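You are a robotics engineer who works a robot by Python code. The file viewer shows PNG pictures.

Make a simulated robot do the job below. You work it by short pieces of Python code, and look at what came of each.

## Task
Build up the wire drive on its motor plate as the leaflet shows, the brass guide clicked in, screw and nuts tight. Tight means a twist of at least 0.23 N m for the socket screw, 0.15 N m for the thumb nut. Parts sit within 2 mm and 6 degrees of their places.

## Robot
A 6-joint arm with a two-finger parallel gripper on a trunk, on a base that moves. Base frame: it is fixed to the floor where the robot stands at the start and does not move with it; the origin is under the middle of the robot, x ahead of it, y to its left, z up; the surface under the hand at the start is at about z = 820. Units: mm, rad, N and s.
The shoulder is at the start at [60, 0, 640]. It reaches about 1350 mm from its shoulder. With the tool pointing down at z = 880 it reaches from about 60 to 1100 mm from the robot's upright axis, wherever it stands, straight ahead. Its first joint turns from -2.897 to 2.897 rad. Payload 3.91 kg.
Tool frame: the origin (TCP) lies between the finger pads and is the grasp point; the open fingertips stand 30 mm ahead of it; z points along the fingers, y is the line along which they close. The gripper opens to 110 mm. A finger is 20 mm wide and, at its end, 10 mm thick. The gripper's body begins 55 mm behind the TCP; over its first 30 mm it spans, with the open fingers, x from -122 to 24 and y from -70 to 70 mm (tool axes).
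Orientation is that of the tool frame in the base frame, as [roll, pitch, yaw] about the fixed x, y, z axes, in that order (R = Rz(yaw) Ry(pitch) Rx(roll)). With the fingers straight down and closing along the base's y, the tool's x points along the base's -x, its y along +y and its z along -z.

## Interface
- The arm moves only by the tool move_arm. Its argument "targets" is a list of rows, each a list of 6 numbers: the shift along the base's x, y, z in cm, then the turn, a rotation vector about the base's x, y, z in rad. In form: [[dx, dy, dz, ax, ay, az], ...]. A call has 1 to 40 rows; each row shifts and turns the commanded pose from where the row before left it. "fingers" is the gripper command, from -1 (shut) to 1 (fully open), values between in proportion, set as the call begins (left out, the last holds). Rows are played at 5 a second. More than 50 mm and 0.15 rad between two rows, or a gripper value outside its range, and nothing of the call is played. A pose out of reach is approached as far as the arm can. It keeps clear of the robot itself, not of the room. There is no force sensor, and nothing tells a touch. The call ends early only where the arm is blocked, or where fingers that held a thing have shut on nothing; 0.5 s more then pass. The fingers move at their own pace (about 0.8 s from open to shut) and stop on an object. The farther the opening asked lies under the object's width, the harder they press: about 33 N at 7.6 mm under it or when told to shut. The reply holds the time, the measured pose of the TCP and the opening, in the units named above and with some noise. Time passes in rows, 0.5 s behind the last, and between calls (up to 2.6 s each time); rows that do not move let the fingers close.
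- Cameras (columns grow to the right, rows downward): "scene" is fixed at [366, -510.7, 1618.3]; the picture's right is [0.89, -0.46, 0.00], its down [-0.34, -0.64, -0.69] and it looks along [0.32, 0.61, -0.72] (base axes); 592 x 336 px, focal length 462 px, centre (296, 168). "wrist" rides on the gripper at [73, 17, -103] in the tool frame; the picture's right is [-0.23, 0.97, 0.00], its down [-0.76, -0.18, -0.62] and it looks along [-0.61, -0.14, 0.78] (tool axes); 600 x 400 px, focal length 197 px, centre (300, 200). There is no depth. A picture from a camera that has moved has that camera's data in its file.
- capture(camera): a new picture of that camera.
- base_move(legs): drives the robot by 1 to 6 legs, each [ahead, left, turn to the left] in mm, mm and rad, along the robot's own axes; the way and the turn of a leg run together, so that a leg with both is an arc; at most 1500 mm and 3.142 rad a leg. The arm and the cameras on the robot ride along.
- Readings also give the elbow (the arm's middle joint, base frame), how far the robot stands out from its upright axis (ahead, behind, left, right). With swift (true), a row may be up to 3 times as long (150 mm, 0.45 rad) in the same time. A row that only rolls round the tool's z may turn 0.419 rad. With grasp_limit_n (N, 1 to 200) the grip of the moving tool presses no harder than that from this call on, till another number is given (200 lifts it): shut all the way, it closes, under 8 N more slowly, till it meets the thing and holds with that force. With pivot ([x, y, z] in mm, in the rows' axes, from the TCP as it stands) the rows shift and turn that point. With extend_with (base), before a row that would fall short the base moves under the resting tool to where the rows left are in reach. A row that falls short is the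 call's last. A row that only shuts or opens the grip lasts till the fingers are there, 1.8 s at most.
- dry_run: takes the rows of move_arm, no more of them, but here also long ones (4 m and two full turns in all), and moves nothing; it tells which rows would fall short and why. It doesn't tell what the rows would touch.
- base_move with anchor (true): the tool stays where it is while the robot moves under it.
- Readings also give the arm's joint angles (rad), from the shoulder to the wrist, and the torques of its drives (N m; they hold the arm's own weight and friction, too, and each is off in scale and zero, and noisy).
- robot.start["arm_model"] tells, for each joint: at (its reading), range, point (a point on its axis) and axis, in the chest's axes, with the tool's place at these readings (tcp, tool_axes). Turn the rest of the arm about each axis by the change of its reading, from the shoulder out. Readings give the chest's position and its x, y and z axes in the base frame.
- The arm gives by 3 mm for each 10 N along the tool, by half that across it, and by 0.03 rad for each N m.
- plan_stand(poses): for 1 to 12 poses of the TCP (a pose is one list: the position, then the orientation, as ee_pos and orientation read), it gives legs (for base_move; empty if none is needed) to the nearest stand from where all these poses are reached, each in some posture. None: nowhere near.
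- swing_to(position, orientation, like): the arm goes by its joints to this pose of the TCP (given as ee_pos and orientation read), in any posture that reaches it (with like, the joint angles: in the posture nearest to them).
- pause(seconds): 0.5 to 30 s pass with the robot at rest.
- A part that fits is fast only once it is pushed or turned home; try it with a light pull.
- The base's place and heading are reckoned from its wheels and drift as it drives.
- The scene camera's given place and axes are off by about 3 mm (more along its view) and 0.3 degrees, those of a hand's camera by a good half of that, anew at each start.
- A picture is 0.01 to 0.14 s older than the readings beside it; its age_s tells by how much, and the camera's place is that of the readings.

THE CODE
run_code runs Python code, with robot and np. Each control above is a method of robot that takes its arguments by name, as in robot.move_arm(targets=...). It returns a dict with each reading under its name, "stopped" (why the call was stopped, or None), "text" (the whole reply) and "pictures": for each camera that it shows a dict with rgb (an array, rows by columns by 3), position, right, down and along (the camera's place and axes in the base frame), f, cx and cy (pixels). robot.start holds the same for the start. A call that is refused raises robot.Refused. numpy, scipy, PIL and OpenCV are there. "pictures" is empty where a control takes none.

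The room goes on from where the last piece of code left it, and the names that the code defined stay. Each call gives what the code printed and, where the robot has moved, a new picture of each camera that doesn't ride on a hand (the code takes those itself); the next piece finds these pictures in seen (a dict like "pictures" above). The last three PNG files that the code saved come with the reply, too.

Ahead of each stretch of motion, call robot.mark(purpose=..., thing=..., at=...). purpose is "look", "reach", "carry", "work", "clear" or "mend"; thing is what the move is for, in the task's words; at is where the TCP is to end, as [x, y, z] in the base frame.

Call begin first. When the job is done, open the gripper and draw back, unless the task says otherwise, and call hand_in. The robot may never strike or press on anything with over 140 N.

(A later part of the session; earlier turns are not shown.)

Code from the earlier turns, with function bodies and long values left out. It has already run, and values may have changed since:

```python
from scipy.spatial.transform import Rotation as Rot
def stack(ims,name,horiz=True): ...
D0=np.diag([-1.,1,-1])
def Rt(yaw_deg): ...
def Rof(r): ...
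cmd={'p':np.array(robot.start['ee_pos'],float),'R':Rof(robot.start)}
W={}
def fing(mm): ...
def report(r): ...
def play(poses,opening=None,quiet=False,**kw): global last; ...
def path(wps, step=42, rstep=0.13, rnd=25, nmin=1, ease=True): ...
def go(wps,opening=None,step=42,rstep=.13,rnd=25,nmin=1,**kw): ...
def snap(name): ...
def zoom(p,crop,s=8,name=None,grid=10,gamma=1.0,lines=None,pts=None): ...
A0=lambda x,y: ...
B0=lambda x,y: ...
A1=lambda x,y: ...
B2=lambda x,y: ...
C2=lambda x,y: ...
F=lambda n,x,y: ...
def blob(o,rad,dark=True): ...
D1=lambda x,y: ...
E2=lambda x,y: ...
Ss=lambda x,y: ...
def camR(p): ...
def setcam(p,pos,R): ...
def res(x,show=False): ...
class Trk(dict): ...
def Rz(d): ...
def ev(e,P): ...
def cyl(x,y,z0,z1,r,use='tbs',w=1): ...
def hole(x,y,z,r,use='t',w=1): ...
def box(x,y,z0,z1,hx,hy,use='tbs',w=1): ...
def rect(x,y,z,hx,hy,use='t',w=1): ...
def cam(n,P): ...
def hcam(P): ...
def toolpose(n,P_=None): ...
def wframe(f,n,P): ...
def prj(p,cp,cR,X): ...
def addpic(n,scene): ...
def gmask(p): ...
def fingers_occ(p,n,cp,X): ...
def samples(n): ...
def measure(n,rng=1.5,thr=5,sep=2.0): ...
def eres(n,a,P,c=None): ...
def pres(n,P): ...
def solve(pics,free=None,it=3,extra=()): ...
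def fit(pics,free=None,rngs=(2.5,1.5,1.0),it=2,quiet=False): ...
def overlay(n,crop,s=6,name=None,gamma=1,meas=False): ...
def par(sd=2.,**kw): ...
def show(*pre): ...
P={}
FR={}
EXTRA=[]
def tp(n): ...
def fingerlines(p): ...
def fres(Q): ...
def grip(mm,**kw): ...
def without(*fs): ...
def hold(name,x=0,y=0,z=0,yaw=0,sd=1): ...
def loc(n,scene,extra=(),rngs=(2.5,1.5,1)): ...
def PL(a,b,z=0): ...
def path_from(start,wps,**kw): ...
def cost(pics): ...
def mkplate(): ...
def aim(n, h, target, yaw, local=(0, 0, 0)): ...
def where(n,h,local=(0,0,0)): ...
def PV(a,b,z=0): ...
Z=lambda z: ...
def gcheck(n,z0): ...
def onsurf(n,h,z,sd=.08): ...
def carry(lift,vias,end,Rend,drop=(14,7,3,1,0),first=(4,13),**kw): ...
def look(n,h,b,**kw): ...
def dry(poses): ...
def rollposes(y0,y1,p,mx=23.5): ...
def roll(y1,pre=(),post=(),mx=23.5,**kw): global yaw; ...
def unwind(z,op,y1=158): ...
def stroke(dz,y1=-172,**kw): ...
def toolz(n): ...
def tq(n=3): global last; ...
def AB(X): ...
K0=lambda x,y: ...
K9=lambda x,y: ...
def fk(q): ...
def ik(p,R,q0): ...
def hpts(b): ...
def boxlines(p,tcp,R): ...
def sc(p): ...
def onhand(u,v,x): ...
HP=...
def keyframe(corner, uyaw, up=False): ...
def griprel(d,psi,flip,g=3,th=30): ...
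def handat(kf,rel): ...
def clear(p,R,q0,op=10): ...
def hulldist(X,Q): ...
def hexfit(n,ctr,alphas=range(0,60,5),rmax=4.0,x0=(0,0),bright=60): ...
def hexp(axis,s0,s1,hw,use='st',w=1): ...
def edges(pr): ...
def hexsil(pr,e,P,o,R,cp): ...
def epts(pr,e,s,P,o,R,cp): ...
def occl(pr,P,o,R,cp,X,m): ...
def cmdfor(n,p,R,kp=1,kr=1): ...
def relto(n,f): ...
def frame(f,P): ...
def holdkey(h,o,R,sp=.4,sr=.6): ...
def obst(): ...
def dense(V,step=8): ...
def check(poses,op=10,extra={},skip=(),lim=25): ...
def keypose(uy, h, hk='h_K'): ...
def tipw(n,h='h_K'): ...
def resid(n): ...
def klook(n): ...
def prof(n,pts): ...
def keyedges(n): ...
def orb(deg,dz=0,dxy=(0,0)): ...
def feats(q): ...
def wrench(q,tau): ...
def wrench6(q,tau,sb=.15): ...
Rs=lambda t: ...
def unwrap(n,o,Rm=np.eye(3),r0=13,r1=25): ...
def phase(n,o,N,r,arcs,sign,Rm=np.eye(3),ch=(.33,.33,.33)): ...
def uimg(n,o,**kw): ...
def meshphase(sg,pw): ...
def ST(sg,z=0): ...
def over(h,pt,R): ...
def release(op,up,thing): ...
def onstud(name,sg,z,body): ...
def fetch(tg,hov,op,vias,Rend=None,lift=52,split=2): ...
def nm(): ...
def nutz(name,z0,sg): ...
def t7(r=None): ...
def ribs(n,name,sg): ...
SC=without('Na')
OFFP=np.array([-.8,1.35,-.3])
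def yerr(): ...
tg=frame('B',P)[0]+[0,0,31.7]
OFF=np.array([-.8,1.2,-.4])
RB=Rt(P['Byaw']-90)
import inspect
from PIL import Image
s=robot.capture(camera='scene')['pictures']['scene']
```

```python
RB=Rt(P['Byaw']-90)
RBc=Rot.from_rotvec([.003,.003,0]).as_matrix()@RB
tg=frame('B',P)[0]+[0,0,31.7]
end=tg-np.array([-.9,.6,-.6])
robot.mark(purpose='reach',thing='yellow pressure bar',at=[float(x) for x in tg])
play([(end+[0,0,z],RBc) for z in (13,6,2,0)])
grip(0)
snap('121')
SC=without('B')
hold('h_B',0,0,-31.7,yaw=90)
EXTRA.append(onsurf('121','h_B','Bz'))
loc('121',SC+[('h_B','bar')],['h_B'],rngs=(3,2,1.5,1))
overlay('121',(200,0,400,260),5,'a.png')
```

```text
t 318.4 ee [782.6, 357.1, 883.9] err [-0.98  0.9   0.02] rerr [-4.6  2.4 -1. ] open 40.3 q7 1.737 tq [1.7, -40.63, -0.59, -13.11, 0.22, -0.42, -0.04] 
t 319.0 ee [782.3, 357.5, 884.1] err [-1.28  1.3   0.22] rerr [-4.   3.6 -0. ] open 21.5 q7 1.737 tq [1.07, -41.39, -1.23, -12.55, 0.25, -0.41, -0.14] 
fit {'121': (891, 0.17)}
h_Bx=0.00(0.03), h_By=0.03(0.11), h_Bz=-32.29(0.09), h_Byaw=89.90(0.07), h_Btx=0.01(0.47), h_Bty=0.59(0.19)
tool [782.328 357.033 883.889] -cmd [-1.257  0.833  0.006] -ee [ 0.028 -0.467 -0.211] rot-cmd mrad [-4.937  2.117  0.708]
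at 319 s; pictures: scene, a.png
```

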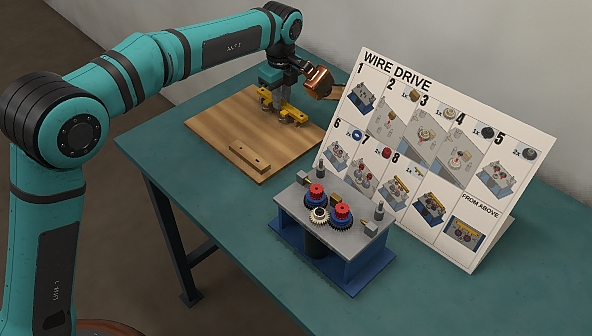

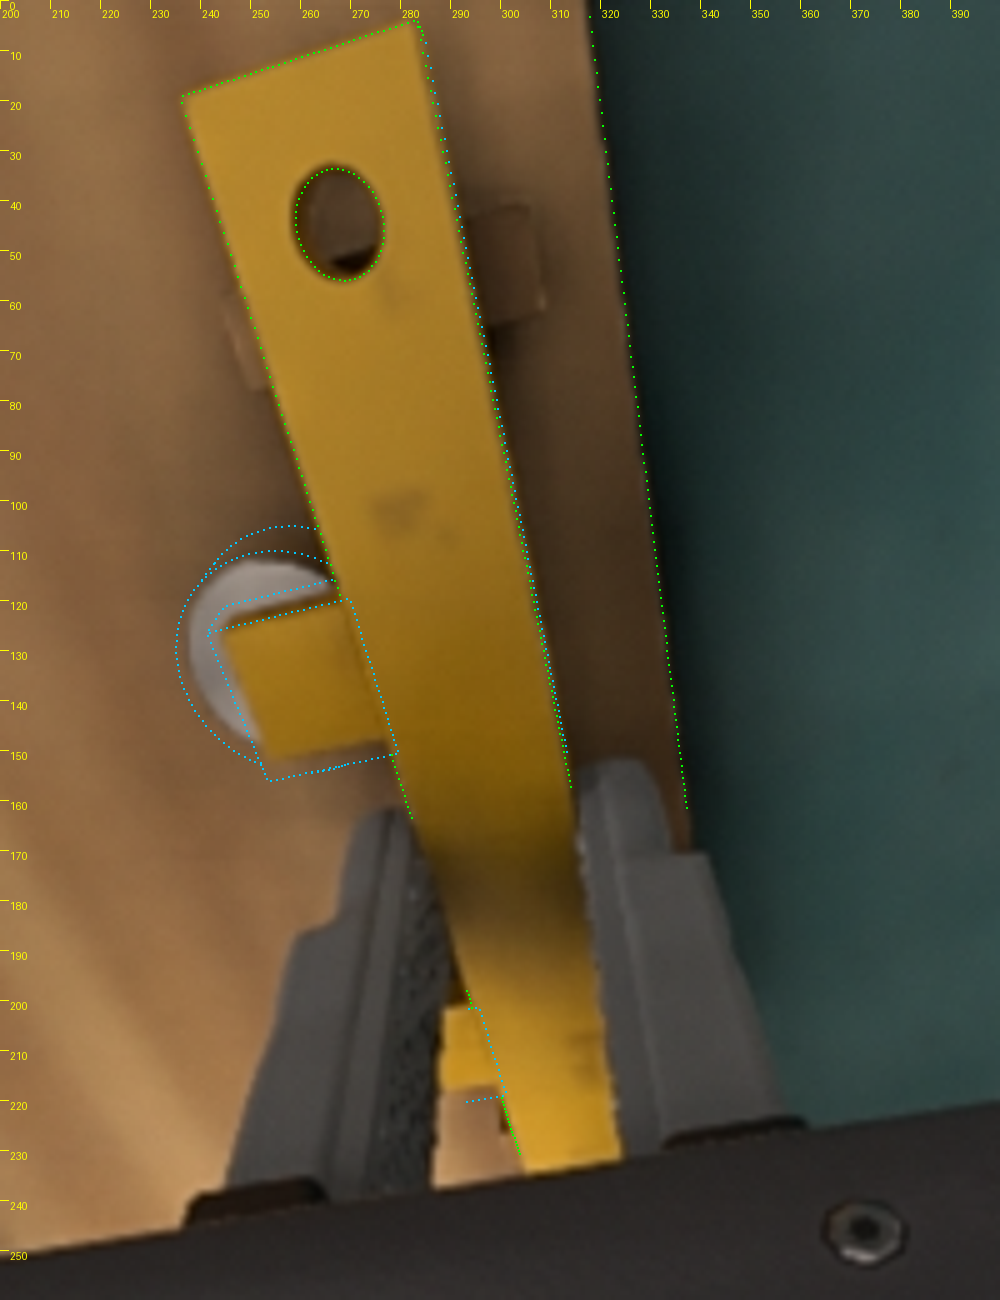

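```python
print(AB(cmd['p']))
RBp=Rt(P['pyaw']-P['h_Byaw'])
OFFP=np.array([-.6,1.0,-.4])
endB=over('h_B',PL(P['po_a'],0,48.5),RBp)
c=cmd['p'].copy()
poses=[(c+[0,0,z],cmd['R']) for z in (4,13)]
poses+=path_from(poses[-1],[(c+[0,0,55],cmd['R']),(PL(62,300,108),RBp),(PL(38,150,116),RBp),(endB+PV(0,12,30),RBp),(endB+[0,0,12],RBp)],rnd=35)
poses+=[(endB+[0,0,z],RBp) for z in (6,2,0)]
for p,_ in poses: print(np.round(AB(p),1))
barx={'bar':hpts((-87,87,-11,11,-33,-20)),'rol':hpts((-48,48,-39,-8,-48,-20))}
check(poses,22,barx,skip=('tray',),lim=60)
dry(poses)
for n in ('112','113','114','115','116','117','118','119'):
    if n in W:
        try: print(n,np.round(AB(W[n]['ee']),1),end=' ');tp(n)
        except Exception as e: print(e)
```

```text
[200.2 364.7 -45.7]
[200.2 364.7 -41.7]
[200.2 364.7 -32.7]
[200.2 364.7 -16.5]
[193.6 361.6  12.1]
[164.1 347.8  35. ]
[133.2 333.4  57.1]
[102.3 318.9  79.2]
[ 73.6 302.1  99.5]
[ 57.7 271.9 109.3]
[ 51.1 232.  111.6]
[ 44.7 191.9 113.8]
[ 39.5 151.7 115.2]
[ 37.9 111.2 114.7]
[ 37.8  70.5 113.3]
[ 37.7  29.9 111.8]
[ 37.7   6.4 104.4]
[37.7 -1.1 93.2]
[37.7 -1.1 87.2]
[37.7 -1.1 83.2]
[37.7 -1.1 81.2]
{'leaflet': (44.7, 'box', 5), 'plate': (33.2, 'rol', 19), 'post1': (4.8, 'bar', 19), 'block1': (13.2, 'rol', 19), 'stud1': (15.1, 'rol', 19), 'post-1': (4.5, 'bar', 19), 'block-1': (10.8, 'rol', 19), 'stud-1': (15.2, 'rol', 19)}
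every row is in reach
112 [-21.2  31.5  62.1] tool [667.764 -26.357 991.482] -cmd [-0.758  0.677  0.554] -ee [ 0.464  0.243 -0.218] rot-cmd mrad [5.331 1.682 9.803]
113 [-21.4  32.2  62. ] tool [667.007 -25.752 991.595] -cmd [-1.516  1.282  0.666] -ee [ 0.107  0.248 -0.005] rot-cmd mrad [-2.666 -2.339 14.446]
114 [-20.8  32.   61.9] tool [667.553 -25.701 991.474] -cmd [-0.969  1.333  0.546] -ee [ 0.053  0.299 -0.026] rot-cmd mrad [-1.519 -0.287 10.836]
115 [-21.2  30.8  61.4] tool [667.5   -26.984 991.223] -cmd [-1.023  0.05   0.295] -ee [-0.     0.316  0.223] rot-cmd mrad [-2.809 -1.133  4.6  ]
116 [-20.9  31.8  61.7] tool [667.734 -26.135 991.036] -cmd [-0.788  0.899  0.108] -ee [ 0.234  0.065 -0.264] rot-cmd mrad [-2.525  5.625 16.07 ]
117 [-21.2  31.7  61.7] tool [667.355 -26.248 990.977] -cmd [-1.167  0.786  0.049] -ee [ 0.155  0.152 -0.323] rot-cmd mrad [-2.026  5.823 12.788]
at 319 s; pictures: scene
```

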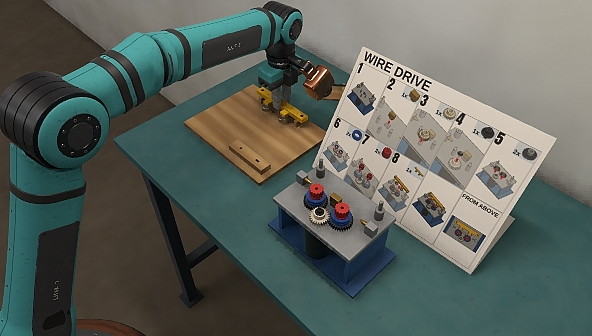

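```python
RBp=Rot.from_rotvec([.002,.002,0]).as_matrix()@Rt(P['pyaw']-P['h_Byaw'])
endB=over('h_B',PL(P['po_a'],0,48.5),RBp)
c=cmd['p'].copy()
poses=[(c+[0,0,z],cmd['R']) for z in (4,13)]
poses+=path_from(poses[-1],[(c+[0,0,55],cmd['R']),(PL(62,300,108),RBp),(PL(38,150,116),RBp),(endB+PV(0,12,30),RBp),(endB+[0,0,12],RBp)],rnd=35)
poses+=[(endB+[0,0,z],RBp) for z in (6,2,0)]
robot.mark(purpose='carry',thing='yellow pressure bar',at=[float(x) for x in PL(P['po_a'],0,P['po_h']+32.3)])
play(poses)
snap('122')
hold('h_B2',P['h_Bx'],P['h_By'],P['h_Bz'],yaw=P['h_Byaw'])
loc('122',SC+[('h_B2','bar')],['h_B2'],rngs=(3,2,1.5,1))
for h in ('h_B','h_B2'):
    for y in (74.97,-74.97): where('122',h,(0,y,0))
overlay('122',(160,0,400,260),5,'a.png')
```

```text
t 324.0 ee [733.3, -40.6, 1011.3] err [0.18 0.41 0.48] rerr [-0.2  2.3 -0. ] open 21.5 q7 1.216 tq [1.51, -30.31, -0.93, -13.63, 0.17, -0.36, -0.21] 
fit {'122': (668, 0.28)}
h_B2x=0.05(0.08), h_B2y=0.04(0.15), h_B2z=-32.02(0.54), h_B2yaw=90.11(0.10), h_B2tx=0.11(0.48), h_B2ty=0.45(0.36)
tool [ 732.989  -41.1   1011.116] -cmd [-0.127 -0.087  0.295] -ee [-0.311 -0.5   -0.184] rot-cmd mrad [-4.309  3.279 -1.635]
h_B in plate frame [37.54  73.687 49.911] rot deg [ 0.547  0.321 -0.094]
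h_B in plate frame [ 37.285 -76.246  48.48 ] rot deg [ 0.547  0.321 -0.094]
h_B2 in plate frame [37.274 73.64  50.003] rot deg [0.412 0.212 0.113]
h_B2 in plate frame [ 37.567 -76.295  48.924] rot deg [0.412 0.212 0.113]
at 324 s; pictures: scene, a.png
```

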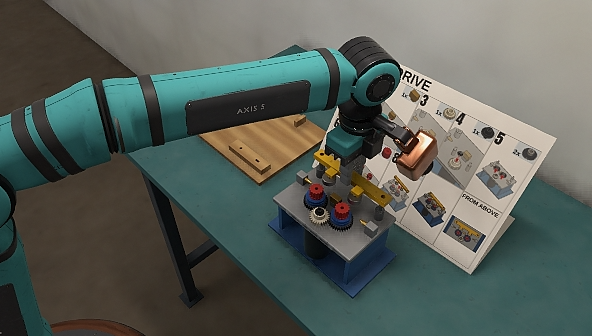

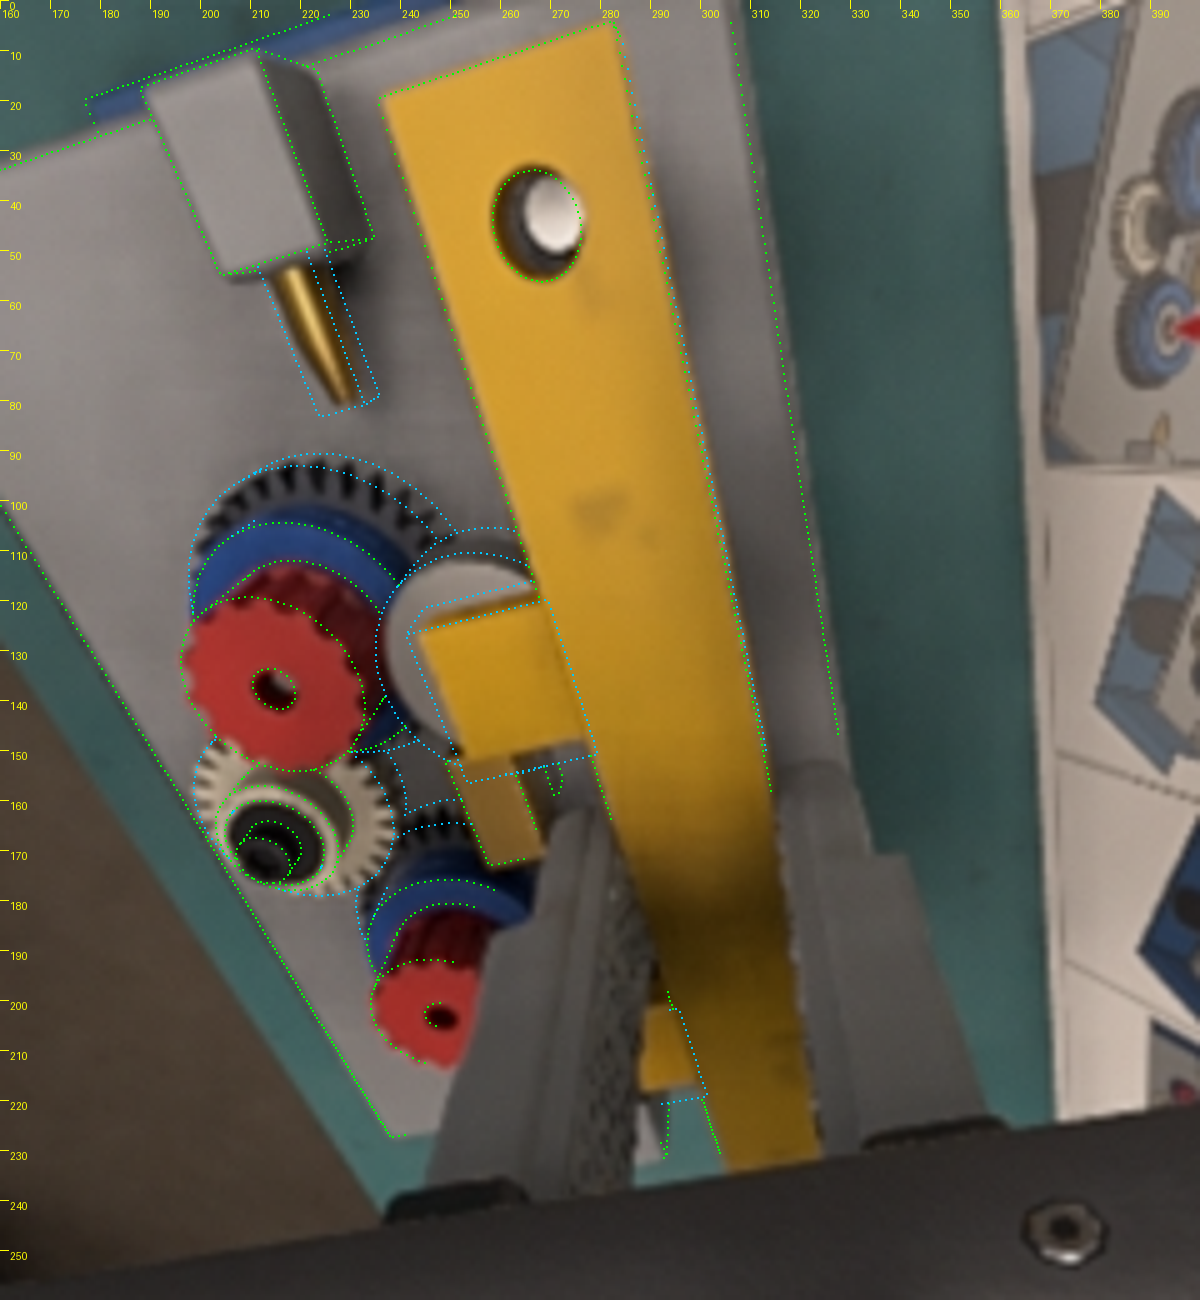

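```python
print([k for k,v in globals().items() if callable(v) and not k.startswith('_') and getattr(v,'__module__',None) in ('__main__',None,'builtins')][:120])
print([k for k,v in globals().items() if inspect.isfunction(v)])
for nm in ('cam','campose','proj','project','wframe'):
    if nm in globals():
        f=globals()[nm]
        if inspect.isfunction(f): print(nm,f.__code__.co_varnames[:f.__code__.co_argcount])
zoom(W['122'],(248,24,288,64),24,'a.png',grid=5)
```

```text
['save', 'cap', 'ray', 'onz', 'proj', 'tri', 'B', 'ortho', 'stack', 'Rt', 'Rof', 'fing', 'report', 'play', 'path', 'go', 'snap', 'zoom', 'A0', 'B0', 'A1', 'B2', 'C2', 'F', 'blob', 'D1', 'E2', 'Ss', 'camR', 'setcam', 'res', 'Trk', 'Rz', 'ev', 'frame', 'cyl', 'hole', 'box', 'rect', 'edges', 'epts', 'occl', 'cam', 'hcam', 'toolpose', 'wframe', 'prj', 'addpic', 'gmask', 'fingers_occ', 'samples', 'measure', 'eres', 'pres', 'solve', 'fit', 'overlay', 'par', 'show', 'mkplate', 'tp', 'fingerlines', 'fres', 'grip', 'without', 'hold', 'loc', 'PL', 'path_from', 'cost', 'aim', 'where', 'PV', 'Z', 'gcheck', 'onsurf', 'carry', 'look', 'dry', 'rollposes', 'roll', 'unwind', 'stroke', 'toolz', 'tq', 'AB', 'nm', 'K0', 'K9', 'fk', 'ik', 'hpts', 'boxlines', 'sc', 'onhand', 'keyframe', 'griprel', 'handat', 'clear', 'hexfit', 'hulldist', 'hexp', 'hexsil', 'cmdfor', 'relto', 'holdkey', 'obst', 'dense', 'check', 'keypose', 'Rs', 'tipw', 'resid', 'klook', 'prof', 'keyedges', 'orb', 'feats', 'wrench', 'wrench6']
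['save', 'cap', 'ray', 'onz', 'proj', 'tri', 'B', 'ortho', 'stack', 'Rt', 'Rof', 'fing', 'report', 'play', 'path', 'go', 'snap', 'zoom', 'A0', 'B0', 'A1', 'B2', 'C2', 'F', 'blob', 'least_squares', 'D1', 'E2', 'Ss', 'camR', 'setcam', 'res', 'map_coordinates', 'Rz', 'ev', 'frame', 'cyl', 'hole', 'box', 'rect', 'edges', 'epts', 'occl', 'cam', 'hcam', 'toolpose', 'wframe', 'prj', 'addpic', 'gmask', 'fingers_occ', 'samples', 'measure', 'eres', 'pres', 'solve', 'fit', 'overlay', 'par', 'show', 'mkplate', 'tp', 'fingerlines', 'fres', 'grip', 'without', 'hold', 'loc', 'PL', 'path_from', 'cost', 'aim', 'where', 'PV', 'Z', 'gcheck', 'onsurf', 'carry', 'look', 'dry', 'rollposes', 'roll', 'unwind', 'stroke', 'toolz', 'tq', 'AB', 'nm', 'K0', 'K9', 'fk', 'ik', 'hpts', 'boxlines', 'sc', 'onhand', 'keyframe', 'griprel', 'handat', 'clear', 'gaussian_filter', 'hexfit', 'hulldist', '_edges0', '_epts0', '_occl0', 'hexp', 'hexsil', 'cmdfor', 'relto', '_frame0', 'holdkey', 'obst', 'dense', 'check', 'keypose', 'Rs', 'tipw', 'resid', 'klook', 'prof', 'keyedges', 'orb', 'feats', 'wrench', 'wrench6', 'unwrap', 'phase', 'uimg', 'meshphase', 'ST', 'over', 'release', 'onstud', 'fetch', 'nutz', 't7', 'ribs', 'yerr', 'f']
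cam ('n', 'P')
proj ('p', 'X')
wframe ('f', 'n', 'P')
at 324 s; pictures: a.png
```

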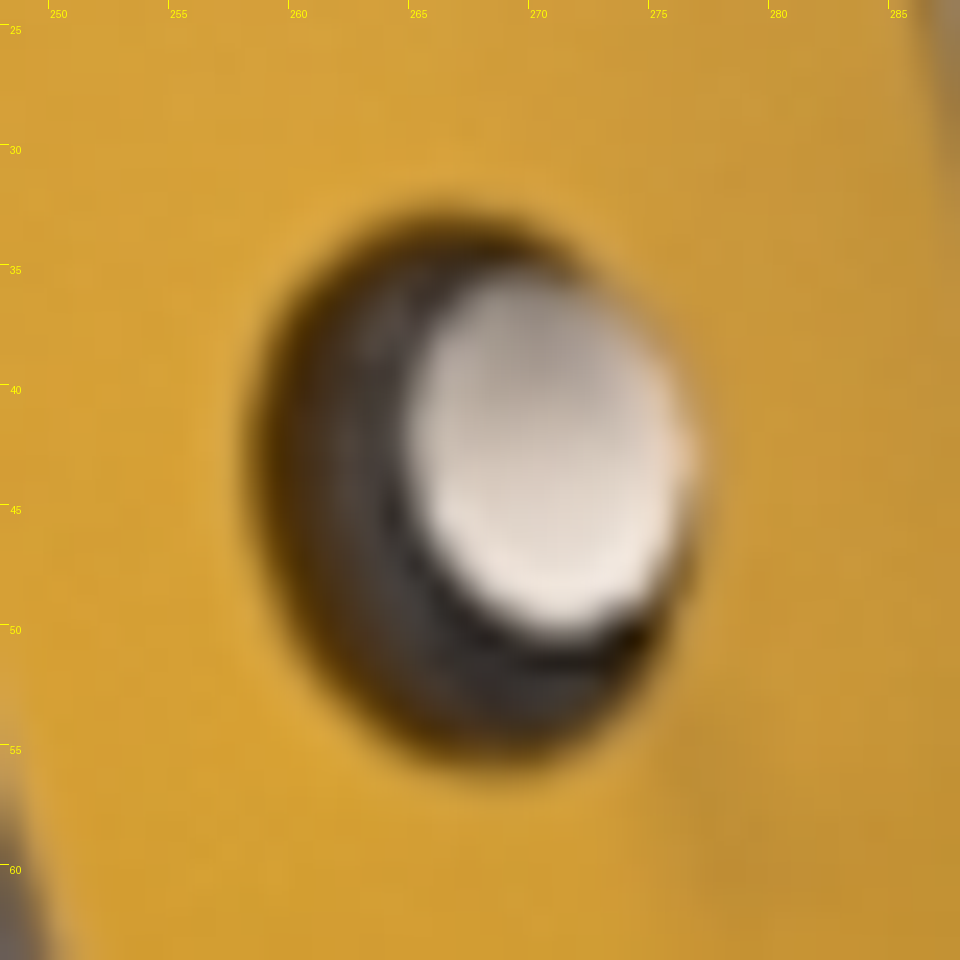

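```python
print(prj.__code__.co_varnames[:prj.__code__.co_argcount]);c=cam('122',P);print(c)
th=np.linspace(0,2*np.pi,41)
def ring(o,Rm,r): return np.array([o+Rm@np.array([r*np.cos(t),r*np.sin(t),0]) for t in th])
def pj(n,X):
    try: return prj(cam(n,P),X)
    except Exception as e:
        return prj(X,cam(n,P))
def holeview(n,h,name='a.png'):
    o,Rm=wframe(h,n,P);pR=frame('plate',P)[1]
    L=[ring(o+Rm@[0,74.97,12],Rm,4.17),ring(o+Rm@[0,74.97,0],Rm,4.17)]
    pts=pj(n,ring(PL(P['po_a'],74.97,45),pR,2.9))
    return zoom(W[n],(248,24,288,64),24,name,grid=5,lines=[pj(n,l) for l in L],pts=pts)
holeview('122','h_B2');
```

```text
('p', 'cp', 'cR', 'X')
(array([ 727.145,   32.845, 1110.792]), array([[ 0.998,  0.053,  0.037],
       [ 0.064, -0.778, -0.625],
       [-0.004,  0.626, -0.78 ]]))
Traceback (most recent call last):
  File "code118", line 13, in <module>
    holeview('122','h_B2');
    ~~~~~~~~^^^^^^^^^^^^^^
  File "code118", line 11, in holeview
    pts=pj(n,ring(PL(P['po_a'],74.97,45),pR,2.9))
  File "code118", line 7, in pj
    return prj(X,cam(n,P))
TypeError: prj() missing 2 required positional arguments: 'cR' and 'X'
at 324 s; pictures: none, as the robot has not moved
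```

```python
def pj(n,X): return prj(W[n],*cam(n,P),X)
holeview('122','h_B2');
```

```text
at 324 s; pictures: a.png
```

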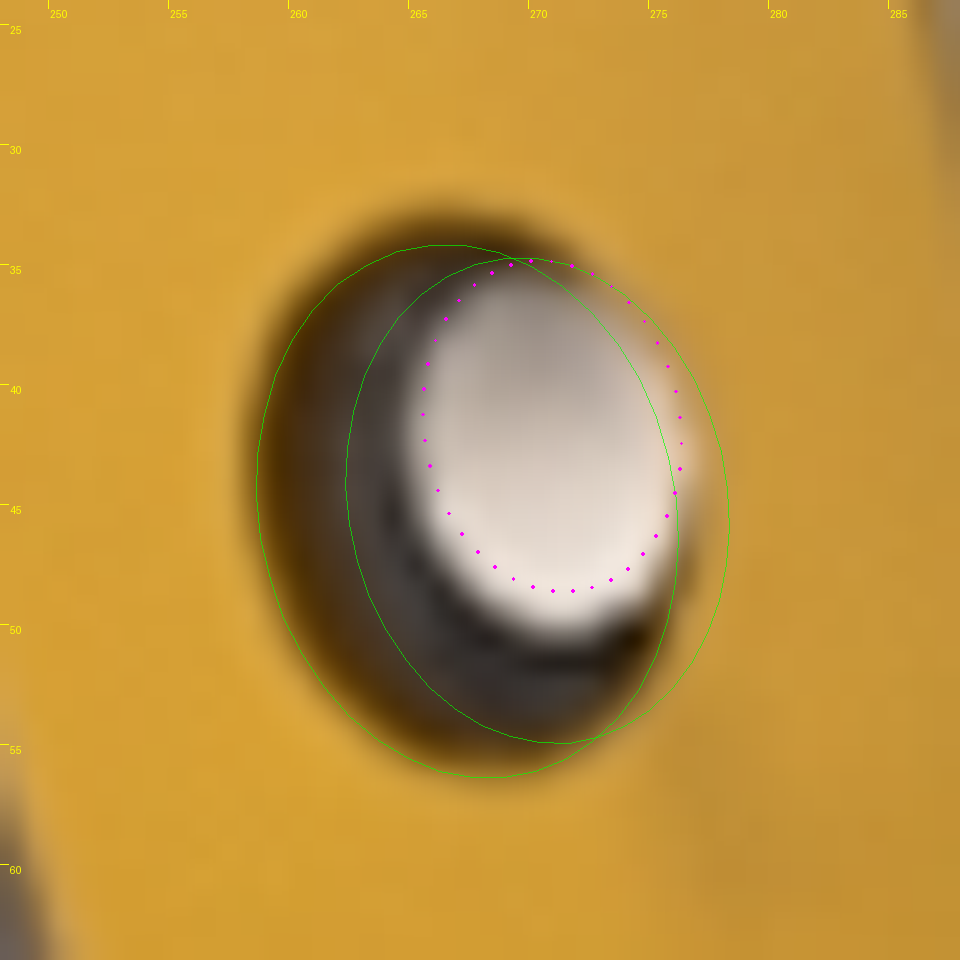

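```python
c=cmd['p']+PV(0,.75,0)
play([(c+[0,0,z],cmd['R']) for z in (-1.5,-3,-4.5,-6.5,-9)])
snap('123')
hold('h_B3',P['h_B2x'],P['h_B2y'],P['h_B2z'],yaw=P['h_B2yaw'])
loc('123',SC+[('h_B3','bar')],['h_B3'],rngs=(3,2,1.5,1))
for y in (74.97,-74.97): where('123','h_B3',(0,y,0))
holeview('123','h_B3','b.png')
overlay('123',(160,0,400,260),4,'a.png')
```

```text
t 325.5 ee [731.8, -39.1, 1001.4] err [-1.1   1.19 -0.42] rerr [-0.2  2.3 -2. ] open 21.5 q7 1.218 tq [1.79, -29.97, -0.84, -13.26, -0.06, -0.25, -0.33] 
fit {'123': (744, 0.3)}
h_B3x=-0.07(0.07), h_B3y=-0.12(0.16), h_B3z=-32.89(0.55), h_B3yaw=90.32(0.10), h_B3tx=0.13(0.48), h_B3ty=-0.14(0.37)
tool [ 732.429  -40.263 1001.987] -cmd [-0.471  0.032  0.166] -ee [ 0.629 -1.163  0.587] rot-cmd mrad [-3.353  3.726 -1.582]
h_B3 in plate frame [36.53  74.756 39.312] rot deg [-0.119  0.205  0.328]
h_B3 in plate frame [ 37.388 -75.181  39.623] rot deg [-0.119  0.205  0.328]
at 325 s; pictures: scene, b.png, a.png
```

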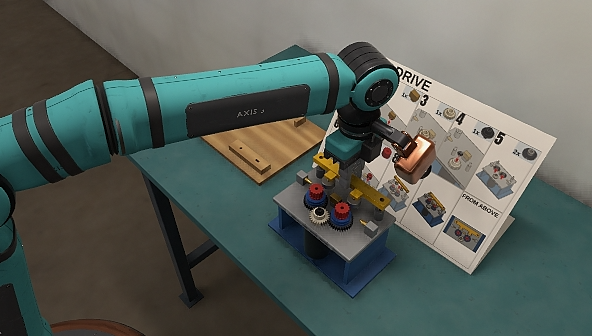

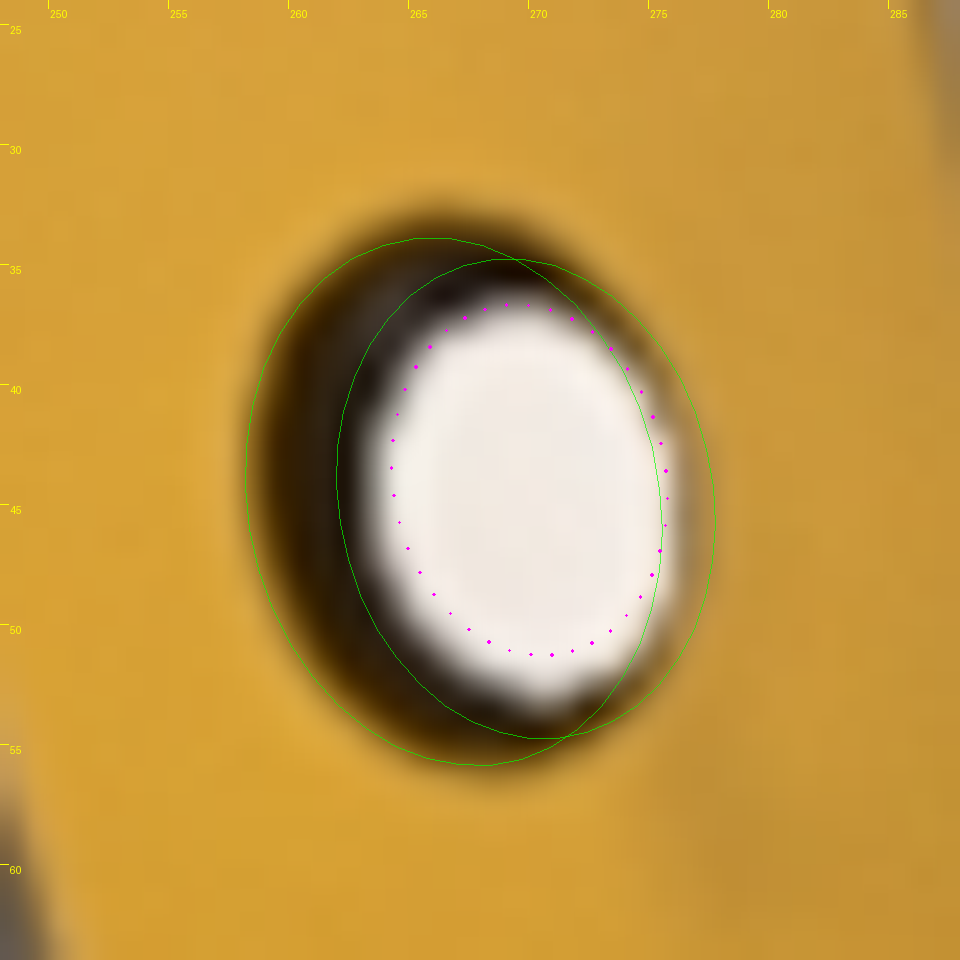

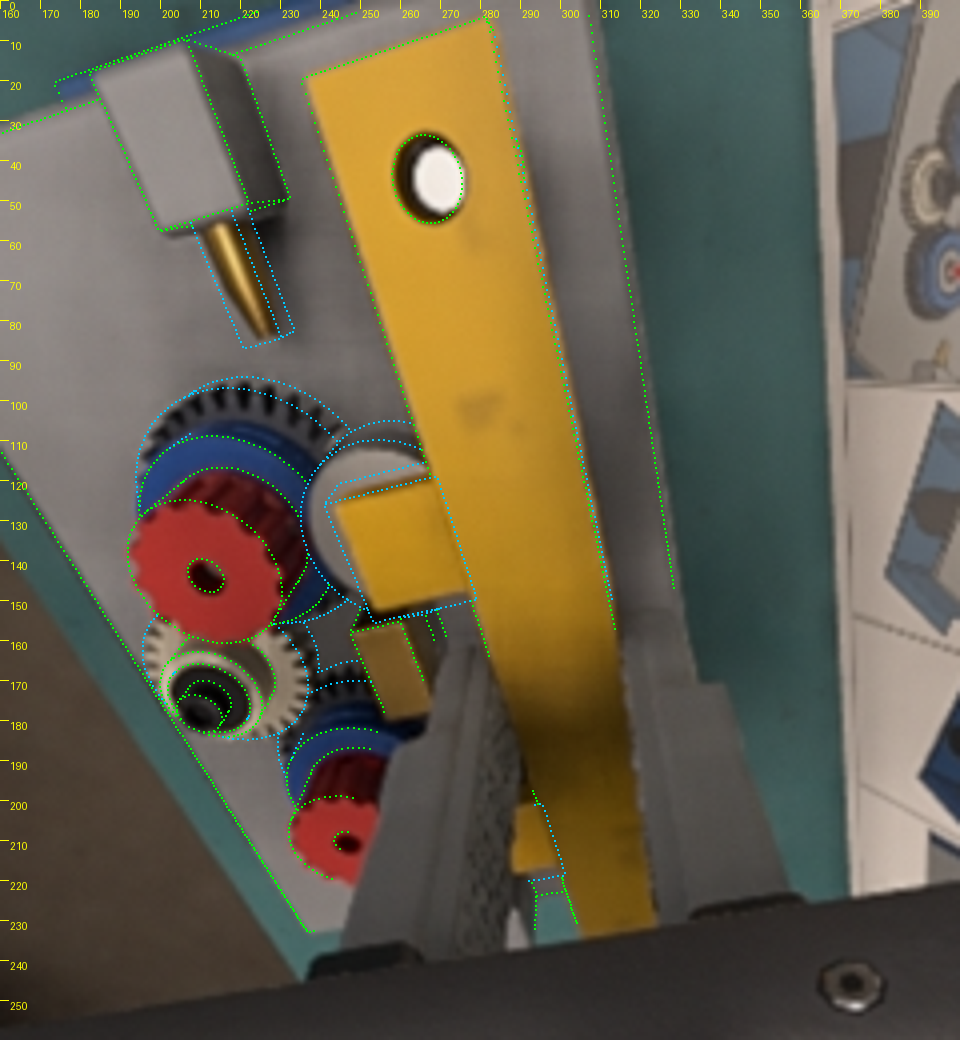

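```python
c=cmd['p']+PV(.25,.1,0)
play([(c+[0,0,z],cmd['R']) for z in (-3,-6.5,-10,-13,-15.5,-17,-18)])
snap('124')
hold('h_B4',P['h_Bx'],P['h_By'],P['h_Bz'],yaw=90.1)
loc('124',SC+[('h_B4','bar')],['h_B4'],rngs=(3,2,1.5,1))
for h in ('h_B','h_B4'):
  for y in (74.97,-74.97): where('124',h,(0,y,0))
overlay('124',(160,0,400,260),4,'a.png')
s=robot.capture(camera='scene')['pictures']['scene']
zoom(s,(255,120,415,280),7,'b.png',grid=0);
```

```text
t 326.9 ee [733.2, -37.7, 985.6] err [0.09 2.43 1.78] rerr [-2.1  1.7 -0. ] open 21.5 q7 1.22 tq [1.45, -28.63, -0.29, -12.56, 0.48, -0.33, -0.4] 
fit {'124': (809, 0.27)}
h_B4x=0.05(0.08), h_B4y=0.16(0.17), h_B4z=-31.65(0.57), h_B4yaw=89.83(0.11), h_B4tx=-0.14(0.48), h_B4ty=0.18(0.38)
tool [732.845 -39.869 985.949] -cmd [-0.265  0.258  2.128] -ee [-0.355 -2.169  0.349] rot-cmd mrad [-5.843  3.083 -1.223]
h_B in plate frame [37.717 74.858 24.63 ] rot deg [ 0.459  0.335 -0.071]
h_B in plate frame [ 37.524 -75.077  23.428] rot deg [ 0.459  0.335 -0.071]
h_B4 in plate frame [37.943 74.817 24.74 ] rot deg [ 0.052  0.479 -0.143]
h_B4 in plate frame [ 37.569 -75.123  24.603] rot deg [ 0.052  0.479 -0.143]
at 327 s; pictures: scene, a.png, b.png
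```

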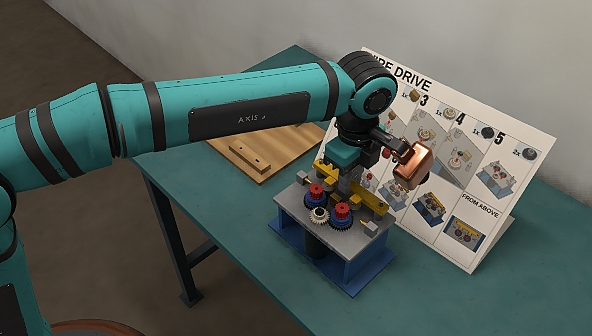

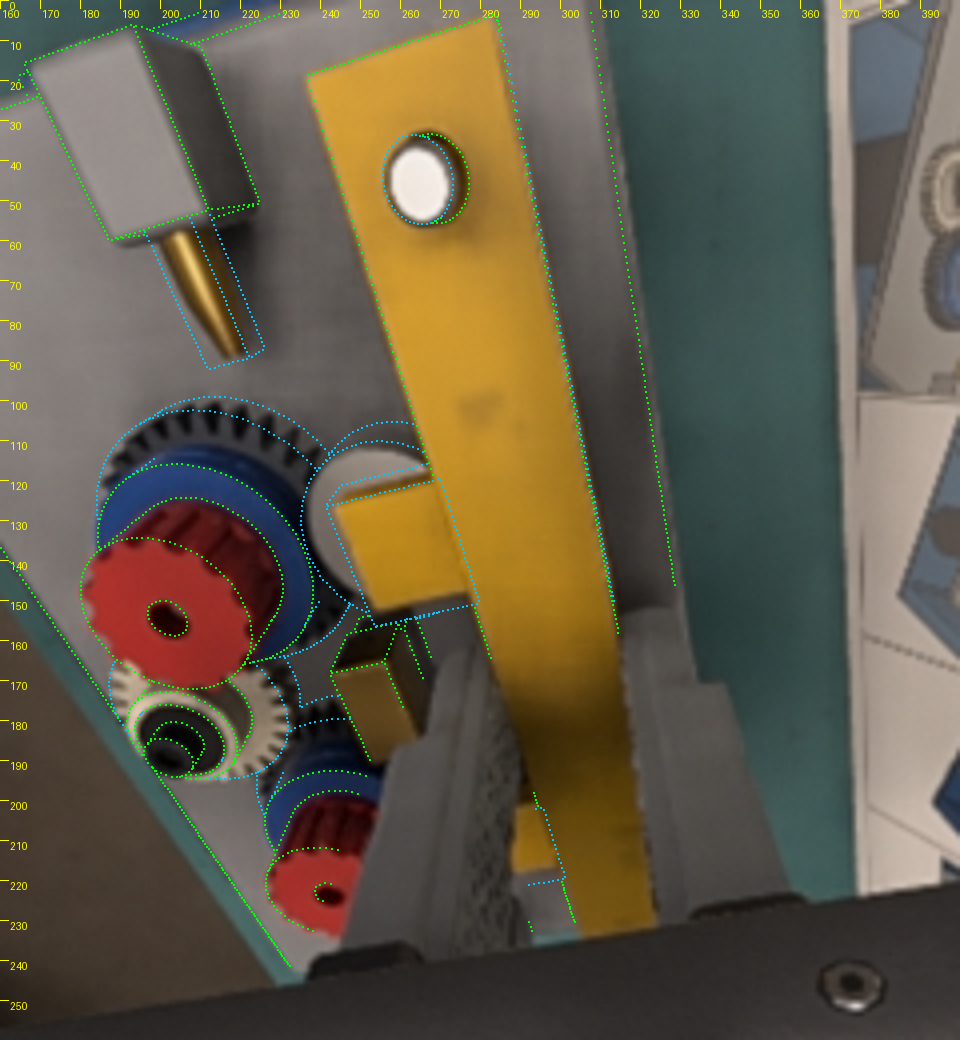

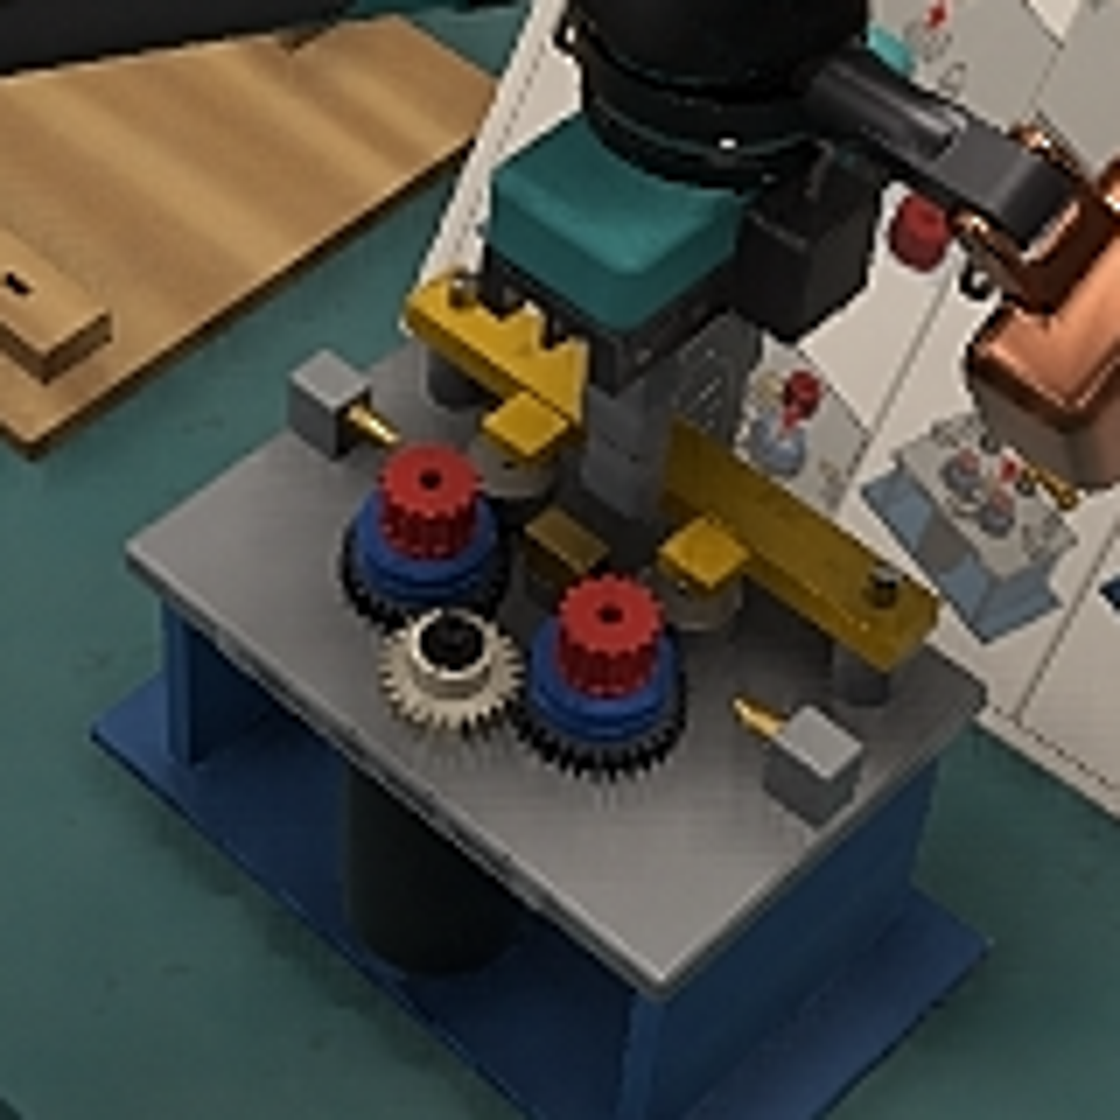

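```python
c=cmd['p'].copy()
fin=PL(-5,-20,175)
robot.mark(purpose='clear',thing='yellow pressure bar',at=[float(x) for x in fin])
play([(c+[0,0,1.5],cmd['R'])],opening=31)
snap('125')
p1=[(c+[0,0,z],cmd['R']) for z in (7,20,42)]
p2=path_from(p1[-1],[(c+[0,0,70],cmd['R']),(fin,cmd['R'])],rnd=35)
check(p2,80,skip=('tray',))
play(p1+p2)
snap('126')
par(1,BPx=PL(P['po_a'],0,0)[0],BPy=PL(P['po_a'],0,0)[1],BPz=P['pz']+24,BPyaw=P['pyaw']);par(1,BPtx=0,BPty=0)
FR['BP']=tuple('BP'+k for k in('x','y','z','yaw','tx','ty'))
SC2=SC+[('BP','bar')]
loc('126',SC2,['BP'],rngs=(3,2,1.5,1))
print(AB(frame('BP',P)[0]))
overlay('126',(180,0,460,260),4,'a.png')
zoom(W['126'],(180,0,460,260),4,'b.png',grid=0)
s=robot.capture(camera='scene')['pictures']['scene']
zoom(s,(255,120,415,280),7,'c.png',grid=0);
```

```text
t 327.9 ee [732.9, -38.9, 986.1] err [-0.21  1.23  0.78] rerr [-2.3  5.8 -0. ] open 31.3 q7 1.22 tq [2.1, -28.21, -1.6, -12.91, 0.29, -0.49, -0.22] 
{'stud1': (43.4, 'fing', 0), 'stud-1': (43.4, 'fing', 0)}
t 329.9 ee [695.2, -69.7, 1106.3] err [-2.41  1.59  1.67] rerr [ 0.2  4.5 -0. ] open 31.3 q7 1.169 tq [2.4, -25.24, -0.89, -12.8, 0.16, -0.4, -0.11] 
fit {'126': (701, 0.25)}
BPx=732.81(0.33), BPy=-39.78(0.52), BPz=953.60(0.89), BPyaw=16.76(0.19), BPtx=0.04(0.92), BPty=0.15(0.96)
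tool [ 696.821  -70.193 1105.748] -cmd [-0.788  1.095  1.12 ] -ee [ 1.621 -0.493 -0.552] rot-cmd mrad [-2.502  2.427 -2.604]
[37.8  0.1 24. ]
at 330 s; pictures: scene, a.png, b.png, c.png
```

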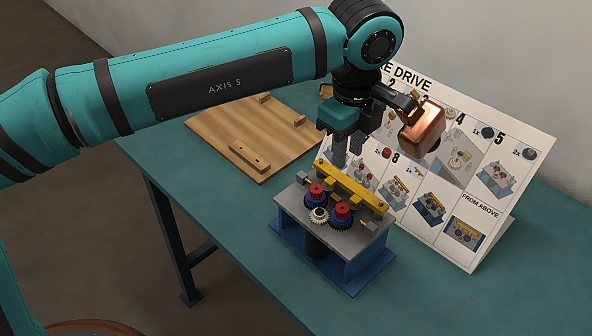

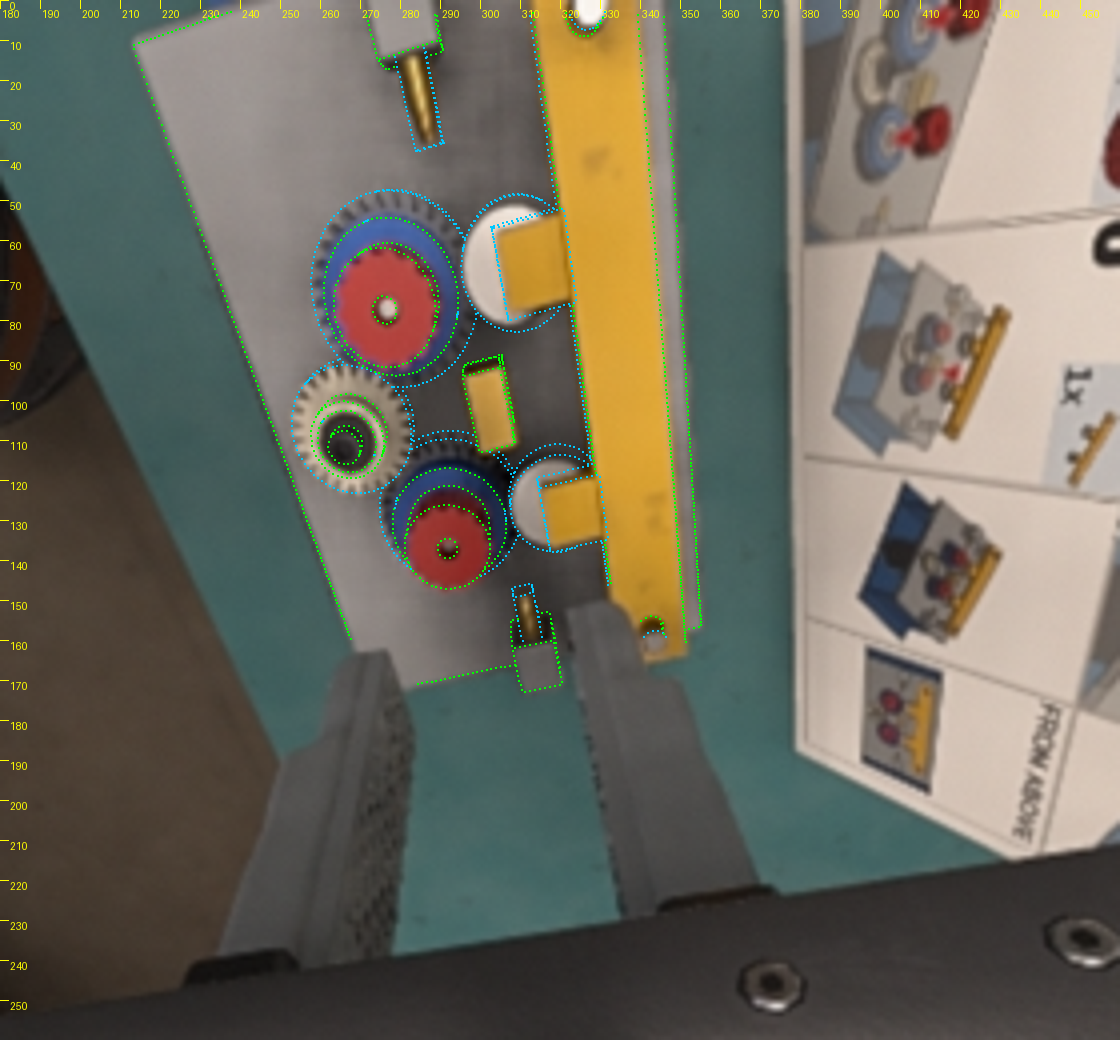

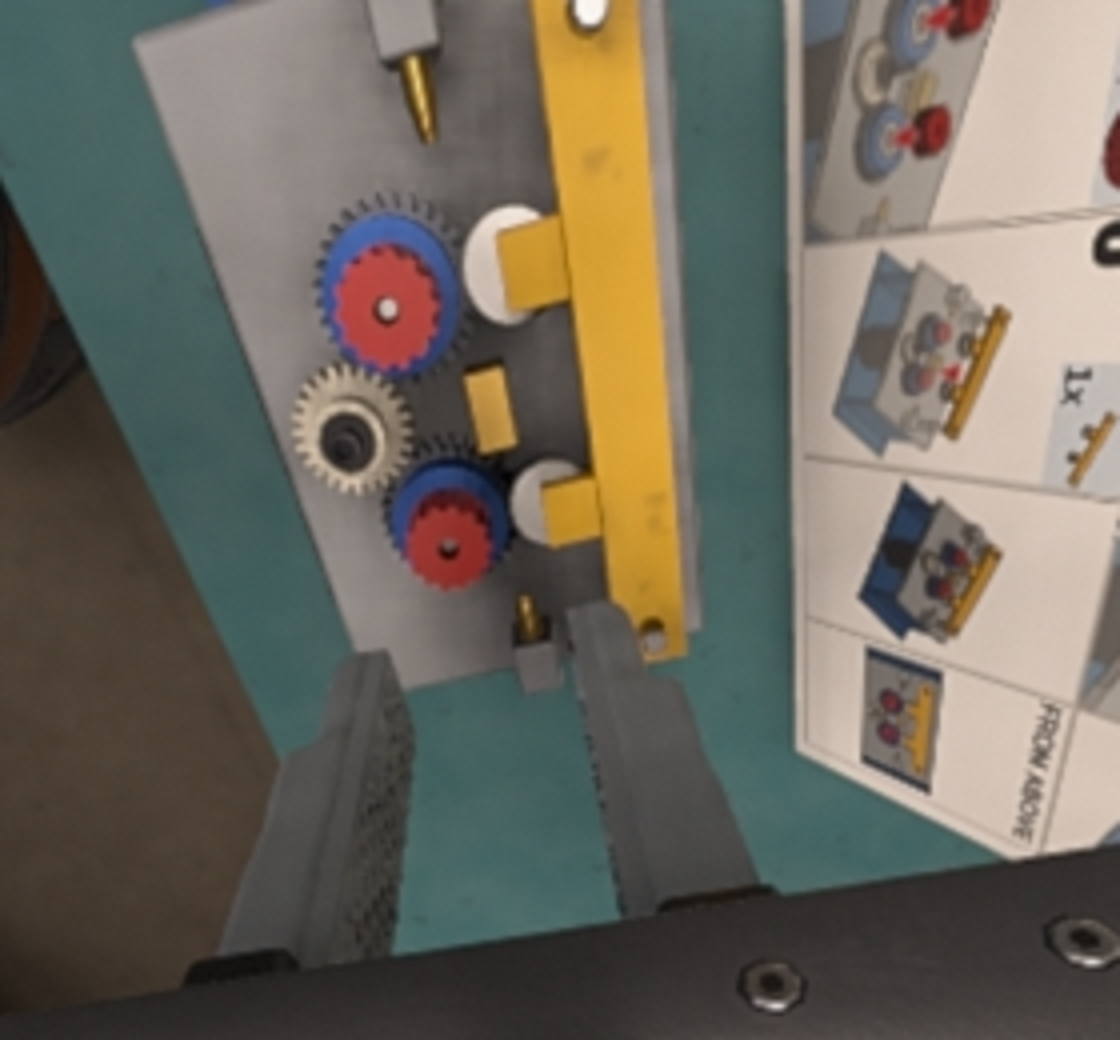

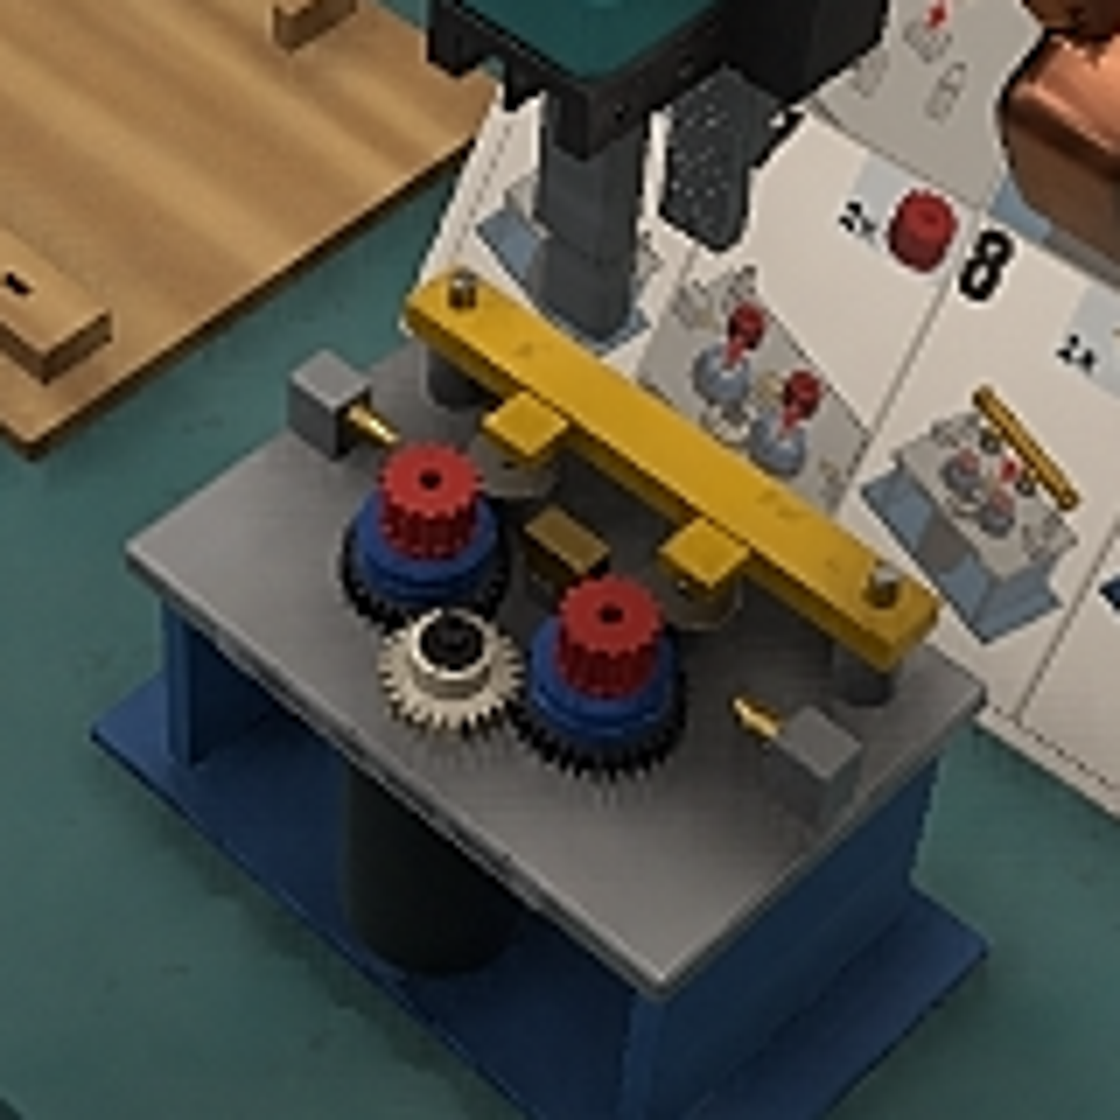

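```python
fin=PL(-90,-20,215)
robot.mark(purpose='clear',thing='wire drive',at=[float(x) for x in fin])
go([(fin,cmd['R'])],opening=110,step=25)
snap('127')
Image.fromarray(W['127']['rgb']).resize((1200,800),Image.LANCZOS).save('a.png')
s=robot.capture(camera='scene')['pictures']['scene']
s0=robot.start['pictures']['scene']
Image.fromarray(np.vstack([s0['rgb'],s['rgb']])).resize((1184,1344),Image.LANCZOS).save('b.png')
```

```text
t 331.5 ee [615.6, -95.5, 1145.6] err [-0.6   0.22  0.97] rerr [-4.7 -3.4  2. ] open 109.4 q7 1.108 tq [2.18, -19.67, -0.24, -11.94, 0.12, -0.4, -0.18]
at 331 s; pictures: scene, a.png, b.png
```

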